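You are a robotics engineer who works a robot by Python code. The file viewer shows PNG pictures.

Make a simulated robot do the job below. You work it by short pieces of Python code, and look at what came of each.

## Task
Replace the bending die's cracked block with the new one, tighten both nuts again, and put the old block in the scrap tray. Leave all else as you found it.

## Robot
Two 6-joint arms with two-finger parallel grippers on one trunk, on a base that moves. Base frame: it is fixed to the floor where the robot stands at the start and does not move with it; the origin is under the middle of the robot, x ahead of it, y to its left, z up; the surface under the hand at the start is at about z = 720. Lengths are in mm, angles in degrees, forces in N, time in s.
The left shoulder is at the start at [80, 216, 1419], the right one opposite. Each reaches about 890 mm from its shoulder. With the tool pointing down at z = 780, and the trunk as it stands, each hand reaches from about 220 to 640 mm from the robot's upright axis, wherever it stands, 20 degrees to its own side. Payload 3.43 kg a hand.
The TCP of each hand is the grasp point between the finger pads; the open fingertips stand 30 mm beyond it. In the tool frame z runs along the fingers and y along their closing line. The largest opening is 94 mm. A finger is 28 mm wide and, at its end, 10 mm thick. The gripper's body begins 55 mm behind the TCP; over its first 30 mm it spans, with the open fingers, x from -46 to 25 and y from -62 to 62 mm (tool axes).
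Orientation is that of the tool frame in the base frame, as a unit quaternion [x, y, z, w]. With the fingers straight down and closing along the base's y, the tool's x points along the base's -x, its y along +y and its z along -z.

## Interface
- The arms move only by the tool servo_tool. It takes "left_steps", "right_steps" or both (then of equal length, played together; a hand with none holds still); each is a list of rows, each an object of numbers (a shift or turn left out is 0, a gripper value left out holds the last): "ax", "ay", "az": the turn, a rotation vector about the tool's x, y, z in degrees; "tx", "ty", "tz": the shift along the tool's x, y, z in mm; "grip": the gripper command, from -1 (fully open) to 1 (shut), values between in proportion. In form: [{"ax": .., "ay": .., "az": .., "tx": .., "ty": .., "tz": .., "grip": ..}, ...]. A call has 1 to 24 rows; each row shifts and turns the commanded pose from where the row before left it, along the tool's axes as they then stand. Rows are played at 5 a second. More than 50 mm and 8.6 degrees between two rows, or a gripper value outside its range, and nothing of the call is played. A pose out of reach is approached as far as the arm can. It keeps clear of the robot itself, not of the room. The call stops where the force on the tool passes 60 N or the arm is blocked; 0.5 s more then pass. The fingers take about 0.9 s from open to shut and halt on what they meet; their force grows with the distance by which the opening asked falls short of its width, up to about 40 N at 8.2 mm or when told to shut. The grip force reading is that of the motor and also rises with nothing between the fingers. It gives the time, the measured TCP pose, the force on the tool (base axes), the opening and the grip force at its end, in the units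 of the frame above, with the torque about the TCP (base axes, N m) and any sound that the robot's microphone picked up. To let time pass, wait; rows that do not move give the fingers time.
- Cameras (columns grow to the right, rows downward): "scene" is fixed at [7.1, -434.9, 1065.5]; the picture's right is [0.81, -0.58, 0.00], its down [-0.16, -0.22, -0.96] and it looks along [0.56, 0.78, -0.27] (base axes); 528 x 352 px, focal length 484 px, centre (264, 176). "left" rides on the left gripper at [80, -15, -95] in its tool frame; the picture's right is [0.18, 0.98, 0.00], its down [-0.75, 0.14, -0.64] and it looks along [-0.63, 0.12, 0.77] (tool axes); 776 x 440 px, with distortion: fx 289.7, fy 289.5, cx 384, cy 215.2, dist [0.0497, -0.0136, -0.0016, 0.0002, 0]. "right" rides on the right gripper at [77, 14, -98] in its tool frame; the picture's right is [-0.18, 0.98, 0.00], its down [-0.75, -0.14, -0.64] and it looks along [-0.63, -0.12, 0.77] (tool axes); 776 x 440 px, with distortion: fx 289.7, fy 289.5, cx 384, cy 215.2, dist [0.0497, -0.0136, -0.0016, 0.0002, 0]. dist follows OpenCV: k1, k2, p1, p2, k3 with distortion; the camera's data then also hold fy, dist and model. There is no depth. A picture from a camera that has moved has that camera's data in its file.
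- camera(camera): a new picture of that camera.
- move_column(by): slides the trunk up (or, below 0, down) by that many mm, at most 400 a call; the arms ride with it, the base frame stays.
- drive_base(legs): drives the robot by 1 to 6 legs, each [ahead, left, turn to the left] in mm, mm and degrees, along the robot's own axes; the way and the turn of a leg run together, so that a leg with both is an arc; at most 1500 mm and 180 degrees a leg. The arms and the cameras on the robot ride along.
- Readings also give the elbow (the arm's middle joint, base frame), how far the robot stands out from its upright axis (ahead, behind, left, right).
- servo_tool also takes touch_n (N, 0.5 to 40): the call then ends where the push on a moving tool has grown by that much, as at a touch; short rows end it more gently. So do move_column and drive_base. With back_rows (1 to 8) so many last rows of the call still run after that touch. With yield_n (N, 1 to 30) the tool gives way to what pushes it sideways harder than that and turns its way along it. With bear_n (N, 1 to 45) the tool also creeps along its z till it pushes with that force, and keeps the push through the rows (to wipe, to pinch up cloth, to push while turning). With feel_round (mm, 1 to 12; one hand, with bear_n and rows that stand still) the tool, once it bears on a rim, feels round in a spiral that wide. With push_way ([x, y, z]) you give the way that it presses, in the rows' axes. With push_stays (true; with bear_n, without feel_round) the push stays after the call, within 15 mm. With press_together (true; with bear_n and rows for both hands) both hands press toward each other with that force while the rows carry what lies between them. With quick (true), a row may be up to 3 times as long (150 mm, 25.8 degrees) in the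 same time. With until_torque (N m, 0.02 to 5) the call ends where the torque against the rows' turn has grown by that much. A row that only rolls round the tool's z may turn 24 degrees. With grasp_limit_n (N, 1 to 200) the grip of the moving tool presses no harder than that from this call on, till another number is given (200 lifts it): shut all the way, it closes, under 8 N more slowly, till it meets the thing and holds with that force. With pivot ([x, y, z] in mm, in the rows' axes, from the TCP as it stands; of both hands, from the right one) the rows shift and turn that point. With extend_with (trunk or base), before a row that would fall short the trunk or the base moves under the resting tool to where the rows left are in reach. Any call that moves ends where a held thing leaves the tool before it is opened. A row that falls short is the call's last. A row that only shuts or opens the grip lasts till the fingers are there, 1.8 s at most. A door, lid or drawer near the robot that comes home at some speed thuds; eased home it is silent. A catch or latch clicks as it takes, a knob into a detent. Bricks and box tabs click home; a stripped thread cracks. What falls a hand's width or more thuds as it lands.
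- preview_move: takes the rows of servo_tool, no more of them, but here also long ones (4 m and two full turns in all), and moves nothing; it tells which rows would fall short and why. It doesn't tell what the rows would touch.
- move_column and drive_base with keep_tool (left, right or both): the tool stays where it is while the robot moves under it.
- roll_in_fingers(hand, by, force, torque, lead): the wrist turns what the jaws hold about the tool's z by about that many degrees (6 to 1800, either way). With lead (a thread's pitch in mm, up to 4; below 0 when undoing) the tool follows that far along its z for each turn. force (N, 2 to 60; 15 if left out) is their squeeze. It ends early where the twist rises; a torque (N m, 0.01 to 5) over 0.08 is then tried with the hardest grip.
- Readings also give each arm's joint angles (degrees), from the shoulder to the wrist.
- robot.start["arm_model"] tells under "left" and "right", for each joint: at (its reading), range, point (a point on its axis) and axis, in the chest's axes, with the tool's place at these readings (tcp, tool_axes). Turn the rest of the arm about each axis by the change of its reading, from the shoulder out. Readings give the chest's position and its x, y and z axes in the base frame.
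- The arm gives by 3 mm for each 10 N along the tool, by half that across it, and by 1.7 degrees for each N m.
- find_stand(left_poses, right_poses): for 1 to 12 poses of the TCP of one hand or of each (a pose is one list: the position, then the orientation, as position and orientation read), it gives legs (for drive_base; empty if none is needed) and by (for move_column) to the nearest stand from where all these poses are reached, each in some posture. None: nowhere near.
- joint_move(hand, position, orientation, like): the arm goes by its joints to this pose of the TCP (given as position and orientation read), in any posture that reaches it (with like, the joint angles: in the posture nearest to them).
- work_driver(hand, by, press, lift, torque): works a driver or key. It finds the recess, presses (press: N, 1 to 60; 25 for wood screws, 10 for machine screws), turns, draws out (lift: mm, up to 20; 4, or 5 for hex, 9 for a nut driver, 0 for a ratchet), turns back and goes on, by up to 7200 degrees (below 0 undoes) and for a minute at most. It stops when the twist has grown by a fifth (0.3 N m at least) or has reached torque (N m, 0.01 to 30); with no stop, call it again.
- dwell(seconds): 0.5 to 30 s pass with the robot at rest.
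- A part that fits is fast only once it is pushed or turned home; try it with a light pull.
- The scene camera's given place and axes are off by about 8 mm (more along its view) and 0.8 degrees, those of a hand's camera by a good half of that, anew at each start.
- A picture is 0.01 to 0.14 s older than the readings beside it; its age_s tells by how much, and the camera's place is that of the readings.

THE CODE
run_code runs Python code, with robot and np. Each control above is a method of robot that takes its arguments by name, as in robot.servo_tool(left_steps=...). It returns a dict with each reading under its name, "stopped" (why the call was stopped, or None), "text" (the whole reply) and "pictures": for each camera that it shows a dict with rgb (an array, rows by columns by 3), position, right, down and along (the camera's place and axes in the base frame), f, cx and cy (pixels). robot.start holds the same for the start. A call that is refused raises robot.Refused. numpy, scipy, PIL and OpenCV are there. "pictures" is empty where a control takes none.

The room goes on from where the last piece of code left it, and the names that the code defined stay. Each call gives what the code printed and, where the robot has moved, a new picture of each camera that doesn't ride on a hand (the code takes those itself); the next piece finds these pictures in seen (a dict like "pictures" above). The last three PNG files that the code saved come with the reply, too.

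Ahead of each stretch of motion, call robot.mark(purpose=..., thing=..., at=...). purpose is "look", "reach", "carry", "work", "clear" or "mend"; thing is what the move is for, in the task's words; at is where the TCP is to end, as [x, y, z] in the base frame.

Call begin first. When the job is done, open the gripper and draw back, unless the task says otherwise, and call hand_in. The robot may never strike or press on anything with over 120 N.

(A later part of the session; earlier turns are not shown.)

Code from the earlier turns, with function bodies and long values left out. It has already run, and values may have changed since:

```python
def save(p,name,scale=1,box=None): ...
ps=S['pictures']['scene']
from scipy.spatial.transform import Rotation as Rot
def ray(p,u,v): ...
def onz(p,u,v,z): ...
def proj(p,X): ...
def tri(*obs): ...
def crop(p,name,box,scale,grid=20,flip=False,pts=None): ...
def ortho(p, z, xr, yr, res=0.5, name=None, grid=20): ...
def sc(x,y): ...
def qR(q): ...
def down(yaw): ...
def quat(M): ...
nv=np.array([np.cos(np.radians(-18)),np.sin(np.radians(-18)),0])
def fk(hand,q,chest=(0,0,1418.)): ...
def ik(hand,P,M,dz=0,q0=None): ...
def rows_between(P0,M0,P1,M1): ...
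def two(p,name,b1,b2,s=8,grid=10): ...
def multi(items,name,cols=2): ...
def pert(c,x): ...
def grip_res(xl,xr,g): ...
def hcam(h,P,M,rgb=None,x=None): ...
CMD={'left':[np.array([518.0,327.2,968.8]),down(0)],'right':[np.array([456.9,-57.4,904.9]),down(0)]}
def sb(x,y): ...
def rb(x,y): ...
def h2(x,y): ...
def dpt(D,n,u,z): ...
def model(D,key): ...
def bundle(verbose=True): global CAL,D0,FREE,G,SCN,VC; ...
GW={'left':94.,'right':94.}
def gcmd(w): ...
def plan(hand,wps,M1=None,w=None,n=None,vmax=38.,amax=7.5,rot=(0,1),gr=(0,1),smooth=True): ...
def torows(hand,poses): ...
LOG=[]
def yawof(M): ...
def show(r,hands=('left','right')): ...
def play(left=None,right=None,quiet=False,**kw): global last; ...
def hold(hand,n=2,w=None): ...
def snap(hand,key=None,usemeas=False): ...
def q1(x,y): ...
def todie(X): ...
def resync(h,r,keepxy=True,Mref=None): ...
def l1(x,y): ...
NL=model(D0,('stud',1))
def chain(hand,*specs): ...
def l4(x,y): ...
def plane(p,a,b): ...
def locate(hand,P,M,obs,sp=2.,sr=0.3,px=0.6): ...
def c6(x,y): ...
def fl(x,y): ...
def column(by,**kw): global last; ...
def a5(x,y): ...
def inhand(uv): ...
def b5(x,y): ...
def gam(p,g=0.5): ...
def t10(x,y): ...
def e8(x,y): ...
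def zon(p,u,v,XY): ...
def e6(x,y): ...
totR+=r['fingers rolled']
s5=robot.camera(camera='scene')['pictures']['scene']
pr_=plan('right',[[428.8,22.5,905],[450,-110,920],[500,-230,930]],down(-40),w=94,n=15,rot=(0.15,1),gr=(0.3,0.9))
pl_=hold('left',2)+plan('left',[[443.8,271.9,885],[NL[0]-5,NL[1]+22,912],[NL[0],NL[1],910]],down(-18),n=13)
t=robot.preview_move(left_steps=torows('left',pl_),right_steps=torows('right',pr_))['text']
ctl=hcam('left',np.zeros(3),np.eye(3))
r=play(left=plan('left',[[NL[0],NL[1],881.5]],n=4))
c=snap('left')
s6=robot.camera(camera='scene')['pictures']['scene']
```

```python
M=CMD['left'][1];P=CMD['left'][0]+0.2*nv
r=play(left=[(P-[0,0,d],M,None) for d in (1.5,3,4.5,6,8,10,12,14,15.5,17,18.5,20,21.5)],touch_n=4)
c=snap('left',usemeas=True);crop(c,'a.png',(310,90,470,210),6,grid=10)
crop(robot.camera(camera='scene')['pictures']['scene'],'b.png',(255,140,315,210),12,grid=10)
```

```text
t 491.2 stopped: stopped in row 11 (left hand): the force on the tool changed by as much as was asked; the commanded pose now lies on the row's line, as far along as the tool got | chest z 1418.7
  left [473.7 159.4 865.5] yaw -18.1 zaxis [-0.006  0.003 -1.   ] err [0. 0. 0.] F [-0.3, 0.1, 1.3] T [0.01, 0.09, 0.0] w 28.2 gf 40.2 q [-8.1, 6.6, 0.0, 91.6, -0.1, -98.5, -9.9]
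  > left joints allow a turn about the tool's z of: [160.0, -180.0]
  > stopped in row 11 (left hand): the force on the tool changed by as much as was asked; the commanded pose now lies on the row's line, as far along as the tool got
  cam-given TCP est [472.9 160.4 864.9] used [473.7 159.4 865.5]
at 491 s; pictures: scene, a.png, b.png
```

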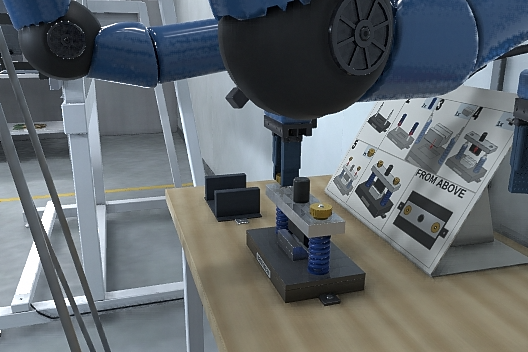

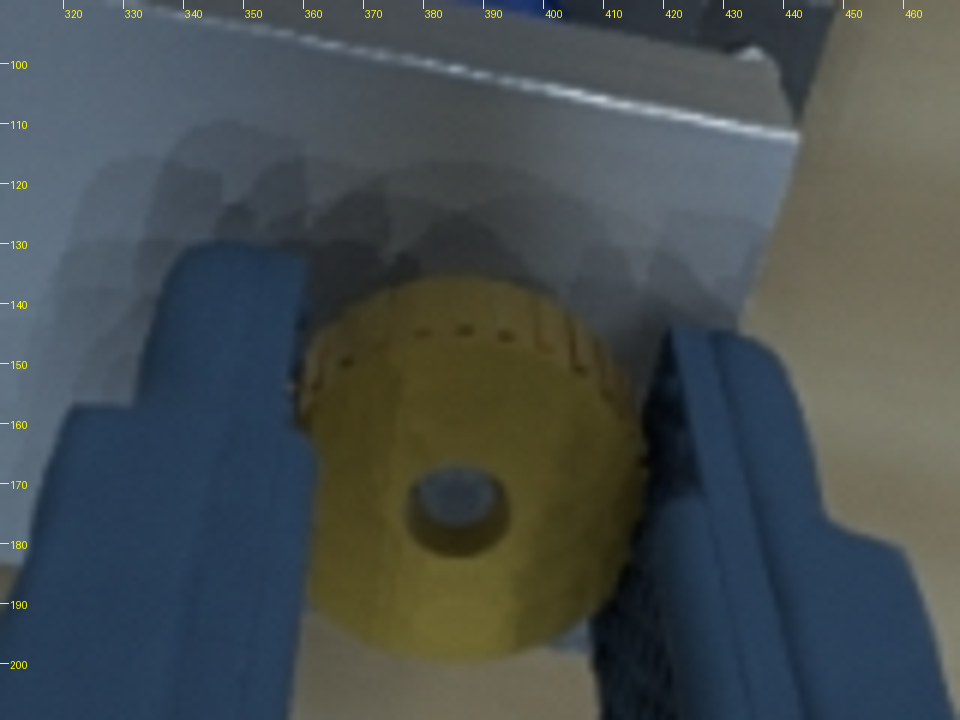

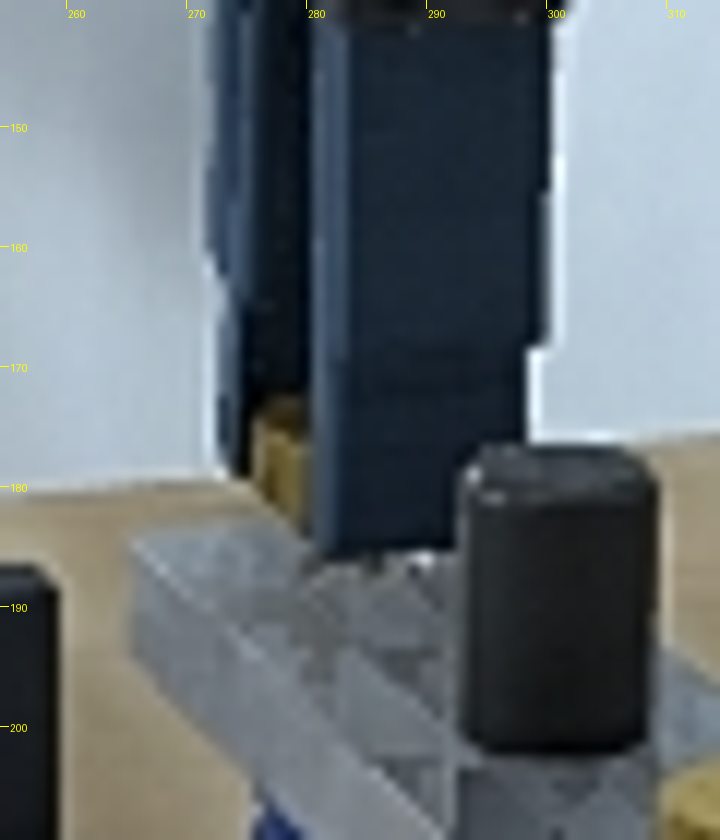

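```python
robot.mark(purpose='work',thing='left nut',at=[473.8,159.7,859])
r=robot.roll_in_fingers(hand='left',by=1800,force=20,torque=0.4,lead=1.25);last=r;totL=r['fingers rolled']
show(r,['left']);print(totL)
c=snap('left',usemeas=True);crop(c,'a.png',(310,90,470,210),6,grid=10)
s5=robot.camera(camera='scene')['pictures']['scene']
multi([(s5,(255,150,315,210),12,10),(ps,(255,150,315,210),12,10)],'b.png')
```

```text
t 550.6 stopped: None | chest z 1418.7
  left [472.7 159.1 862.6] yaw -158.2 zaxis [ 0.005  0.007 -1.   ] err [-1.  -0.3 -2.9] F [-0.8, 0.6, 0.2] T [0.05, -0.01, 0.02] w 44.5 gf 0.1 q [-8.4, 6.1, 0.0, 91.5, -0.4, -97.3, -149.8]
  > fingers rolled: 1040.0
  > strokes: 7
1040.0
  cam-given TCP est [471.9 160.  860.9] used [472.7 159.1 862.6]
at 551 s; pictures: scene, a.png, b.png
```

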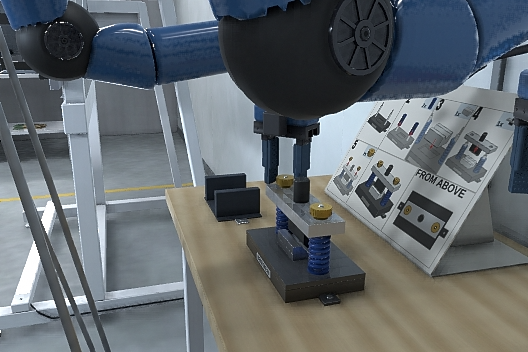

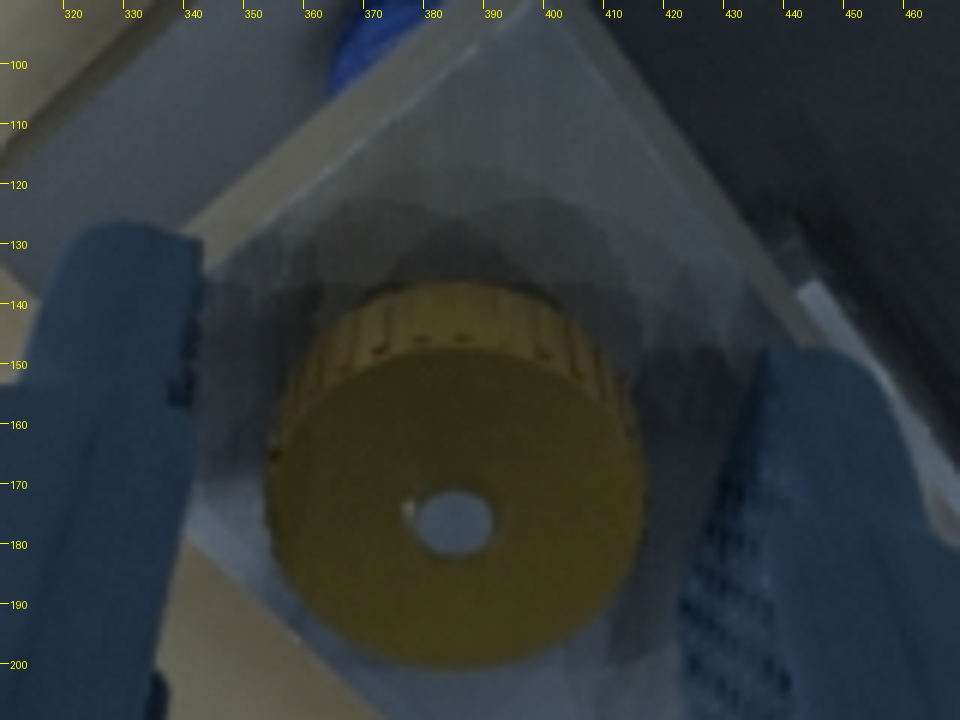

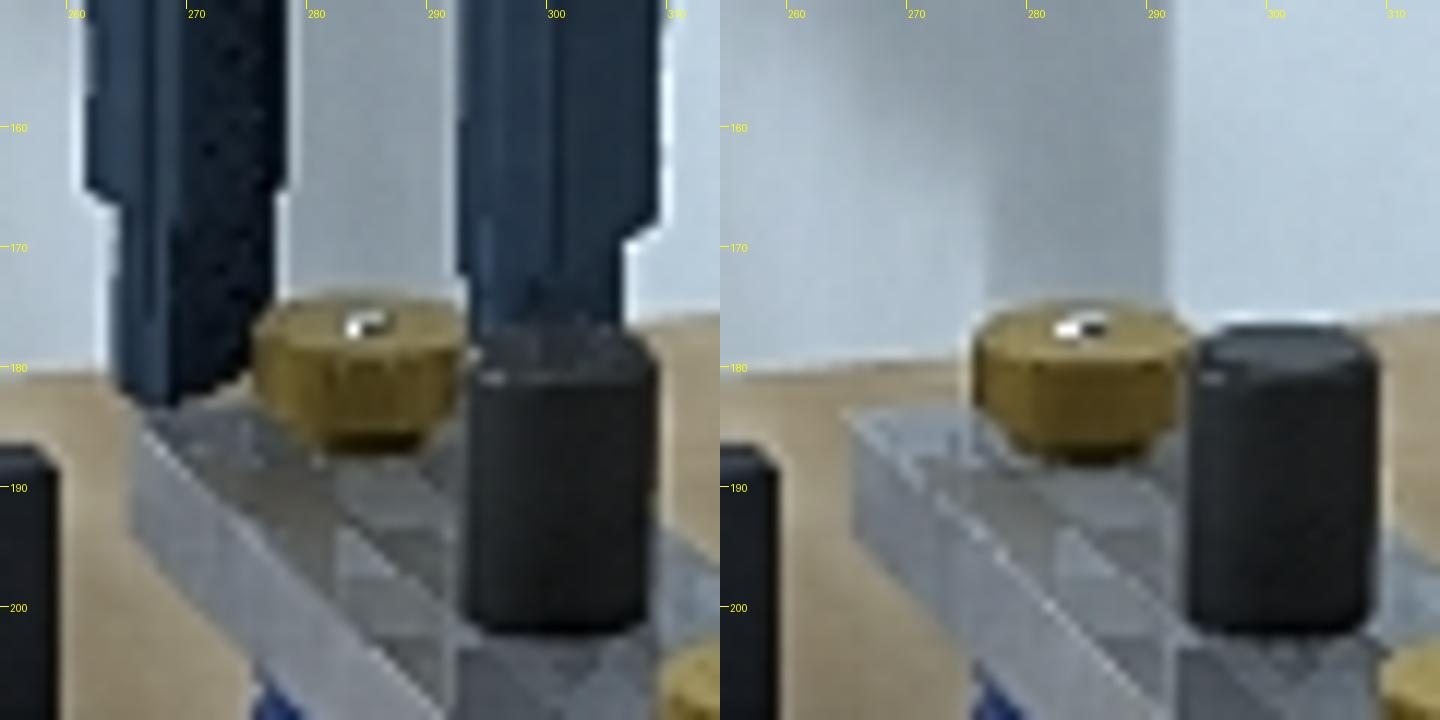

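```python
r=robot.roll_in_fingers(hand='left',by=900,force=20,torque=0.4,lead=1.25);last=r;totL+=r['fingers rolled']
show(r,['left']);print(totL)
c=snap('left',usemeas=True);crop(c,'a.png',(310,90,470,210),6,grid=10)
s5=robot.camera(camera='scene')['pictures']['scene']
multi([(s5,(255,150,315,210),12,10),(ps,(255,150,315,210),12,10)],'b.png')
```

```text
t 593.9 stopped: the twist at the wrist rose to the torque asked for | chest z 1418.7
  left [474.5 158.8 860.3] yaw -41.8 zaxis [ 0.004  0.009 -1.   ] err [ 0.8 -0.6 -5.2] F [0.7, 0.4, 0.6] T [-0.02, 0.0, 0.02] w 44.3 gf 0.1 q [-8.4, 6.4, 0.0, 90.8, -0.5, -97.1, -33.4]
  > fingers rolled: 415.0
  > strokes: 5
  > stopped: the twist at the wrist rose to the torque asked for
1455.0
  cam-given TCP est [471.9 158.9 858.7] used [474.5 158.8 860.3]
at 594 s; pictures: scene, a.png, b.png
```

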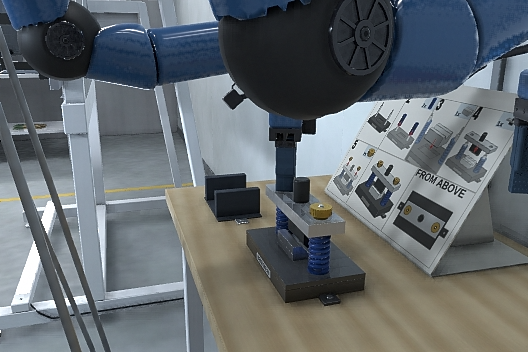

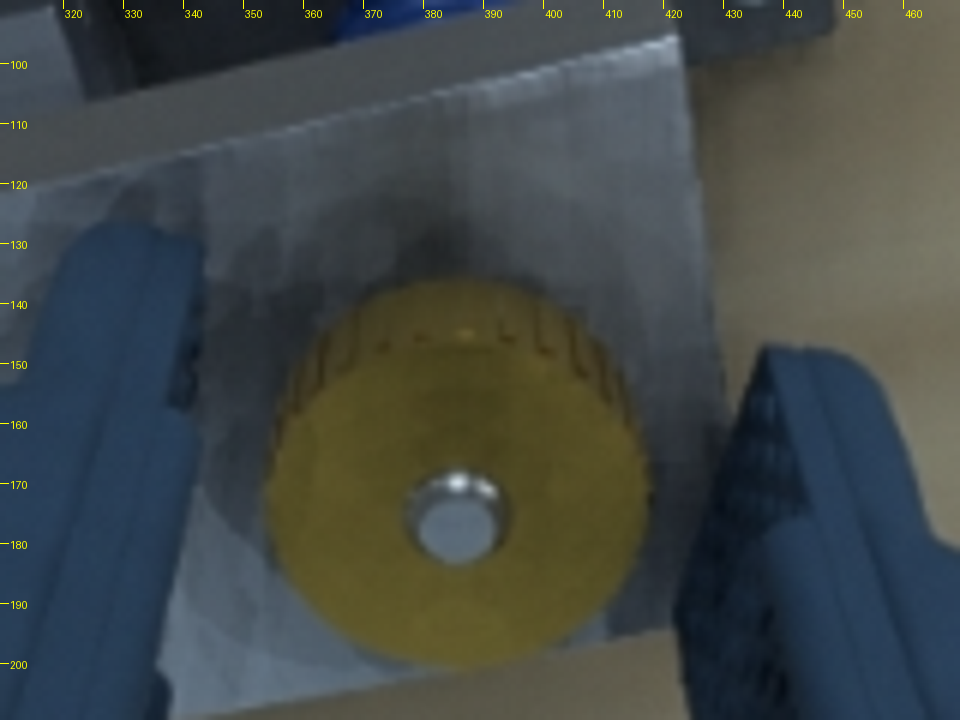

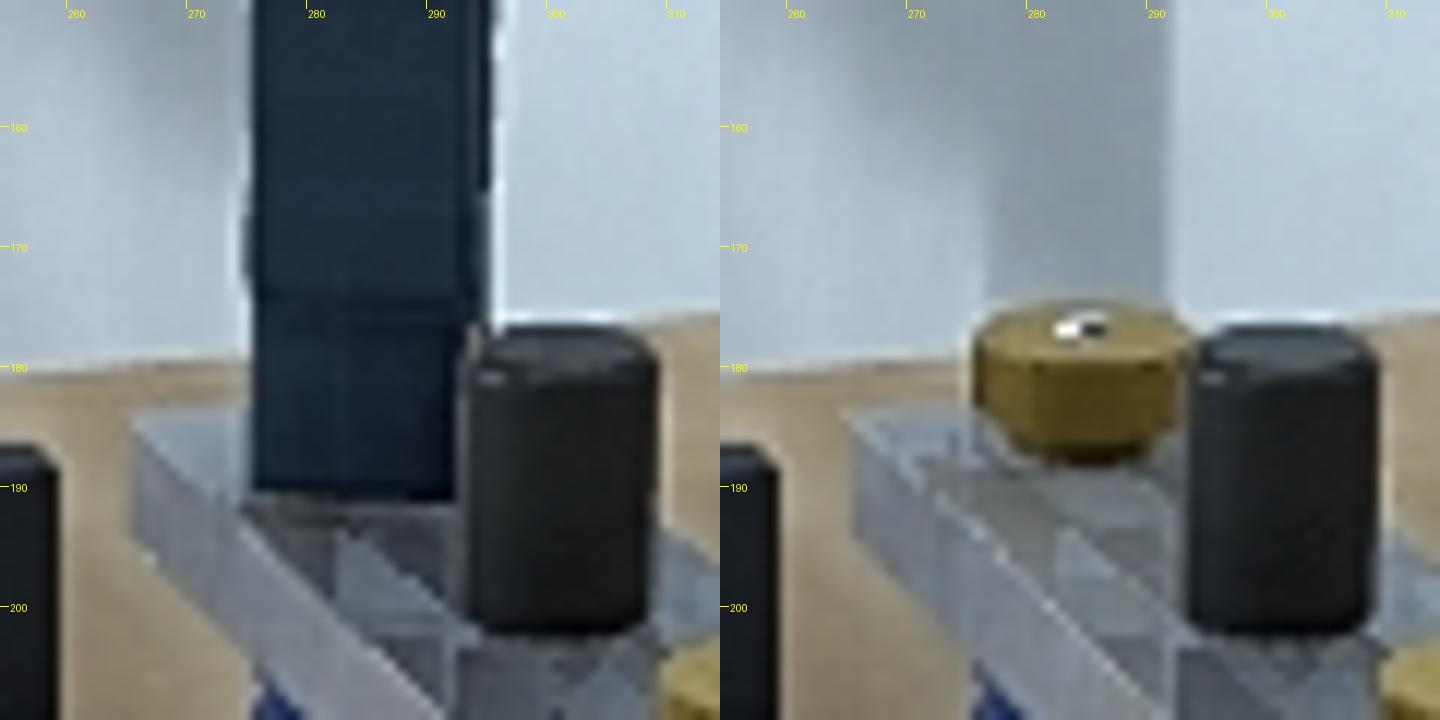

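```python
CMD['left']=[np.array([473.6,159.4,859.4]),down(-41.8)];GW['left']=44
robot.mark(purpose='clear',thing='left nut',at=[500,310,945])
r=play(left=plan('left',[[473.6,159.4,915],[500,310,945]],down(-18),w=94,n=10,rot=(0.2,1),gr=(0.35,0.9)))
s7=robot.camera(camera='scene')['pictures']['scene']
multi([(s7,(235,160,375,315),5.6,20),(ps,(235,160,375,315),5.6,20)],'a.png')
save(snap('right',usemeas=True),'b.png',1.6);save(snap('left'),'c.png',1.6)
print([l for t in LOG for l in t.split('\n') if any(k in l.lower() for k in('sound','thud','crack','click','heard'))])
```

```text
t 596.2 stopped: None | chest z 1418.7
  left [499.6 309.2 948.1] yaw -17.9 zaxis [ 0.007  0.009 -1.   ] err [-0.4 -0.8  3.1] F [0.0, 0.0, -0.3] T [0.0, -0.02, -0.01] w 93.9 gf 0.0 q [12.4, 12.8, 0.0, 98.4, -0.4, -110.6, -30.5]
  > left joints allow a turn about the tool's z of: [140.0, -200.0]
  cam-given TCP est [ 500.2 -229.6  932.8] used [ 501.6 -229.8  932.6]
  cam-given TCP est [496.6 309.  947.8] used [500. 310. 945.]
[]
at 596 s; pictures: scene, a.png, b.png, c.png
```

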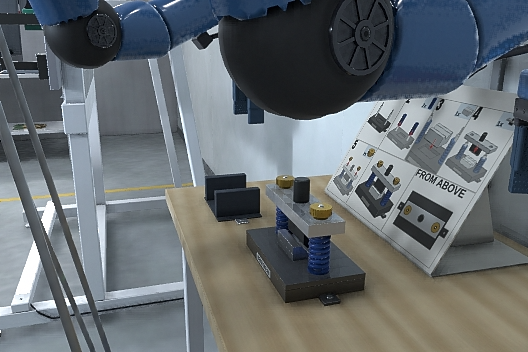

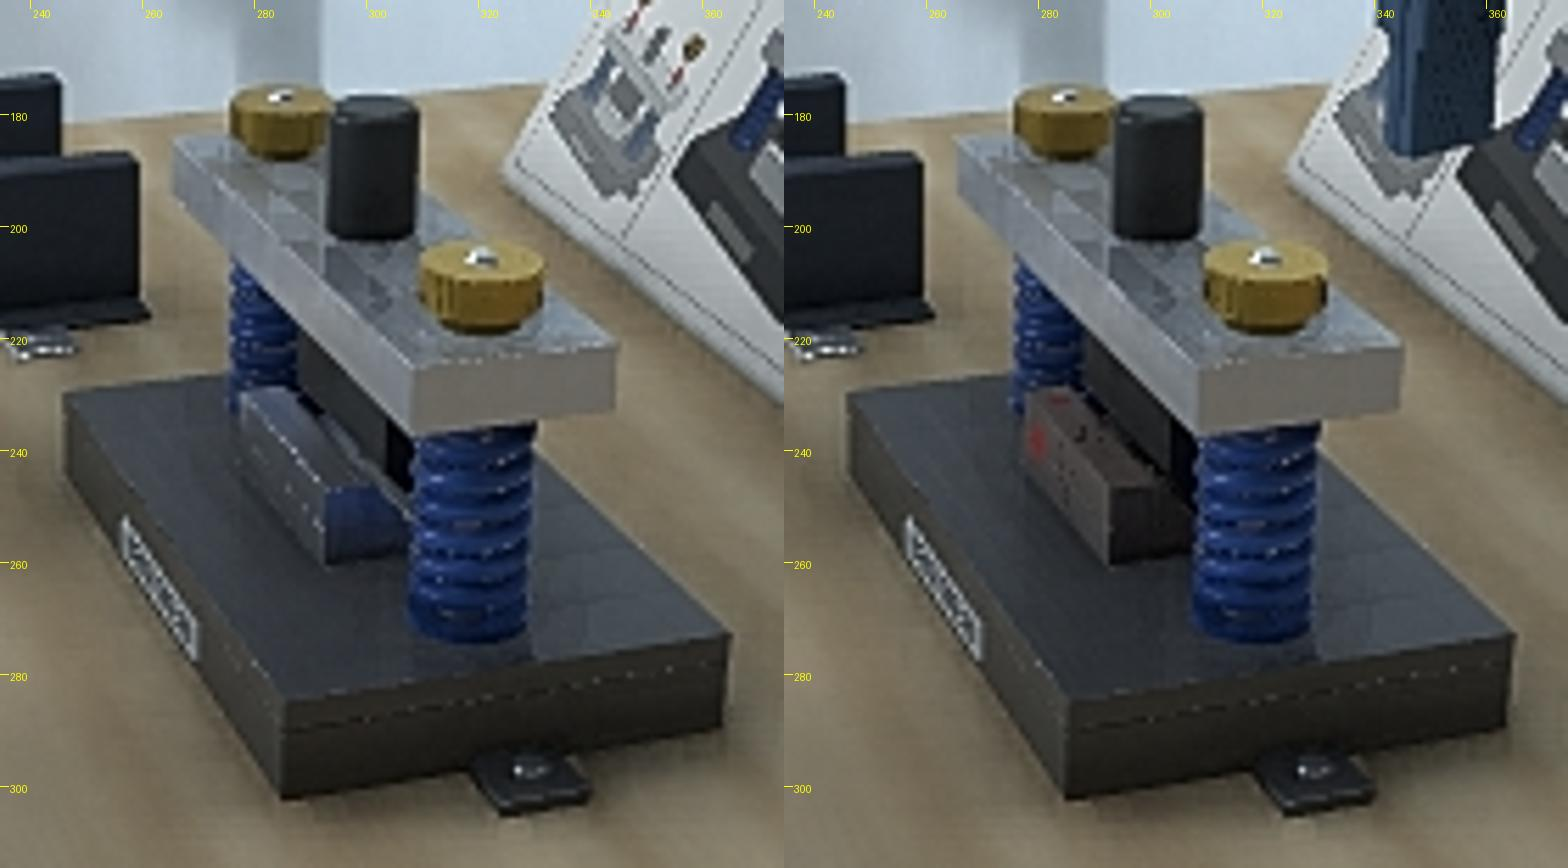

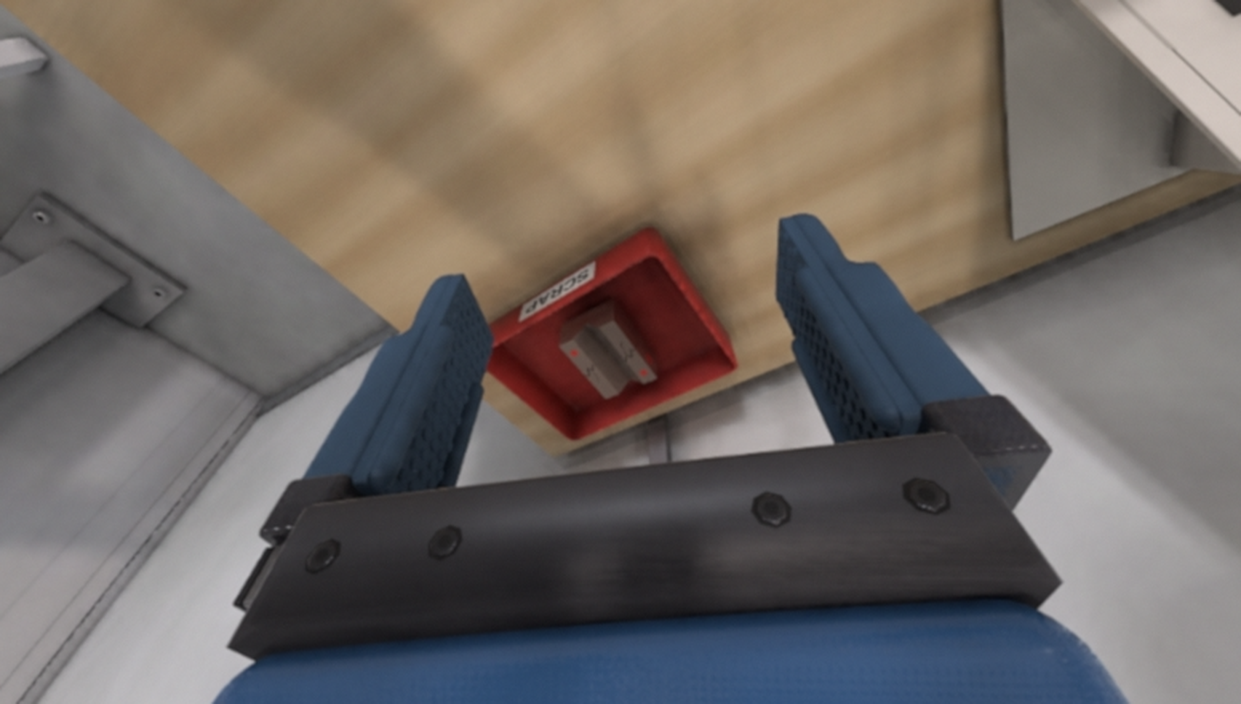

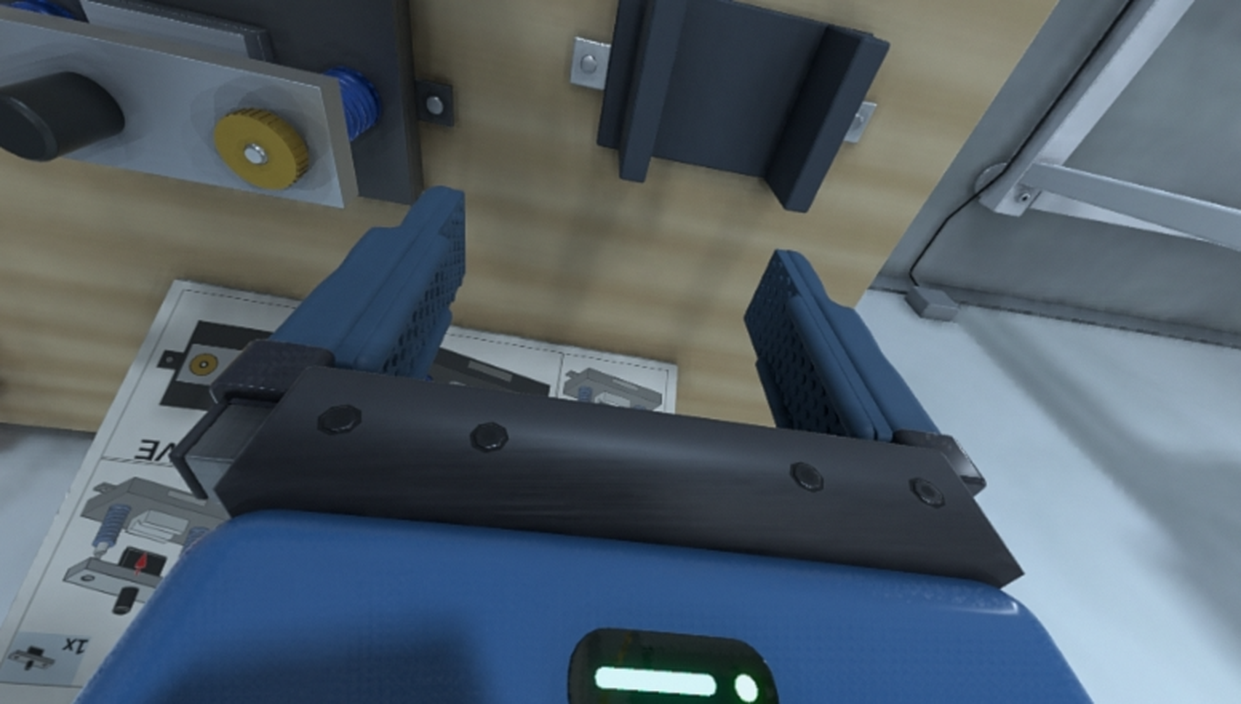

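Request:
hand_in()

```text
Handed in.
```

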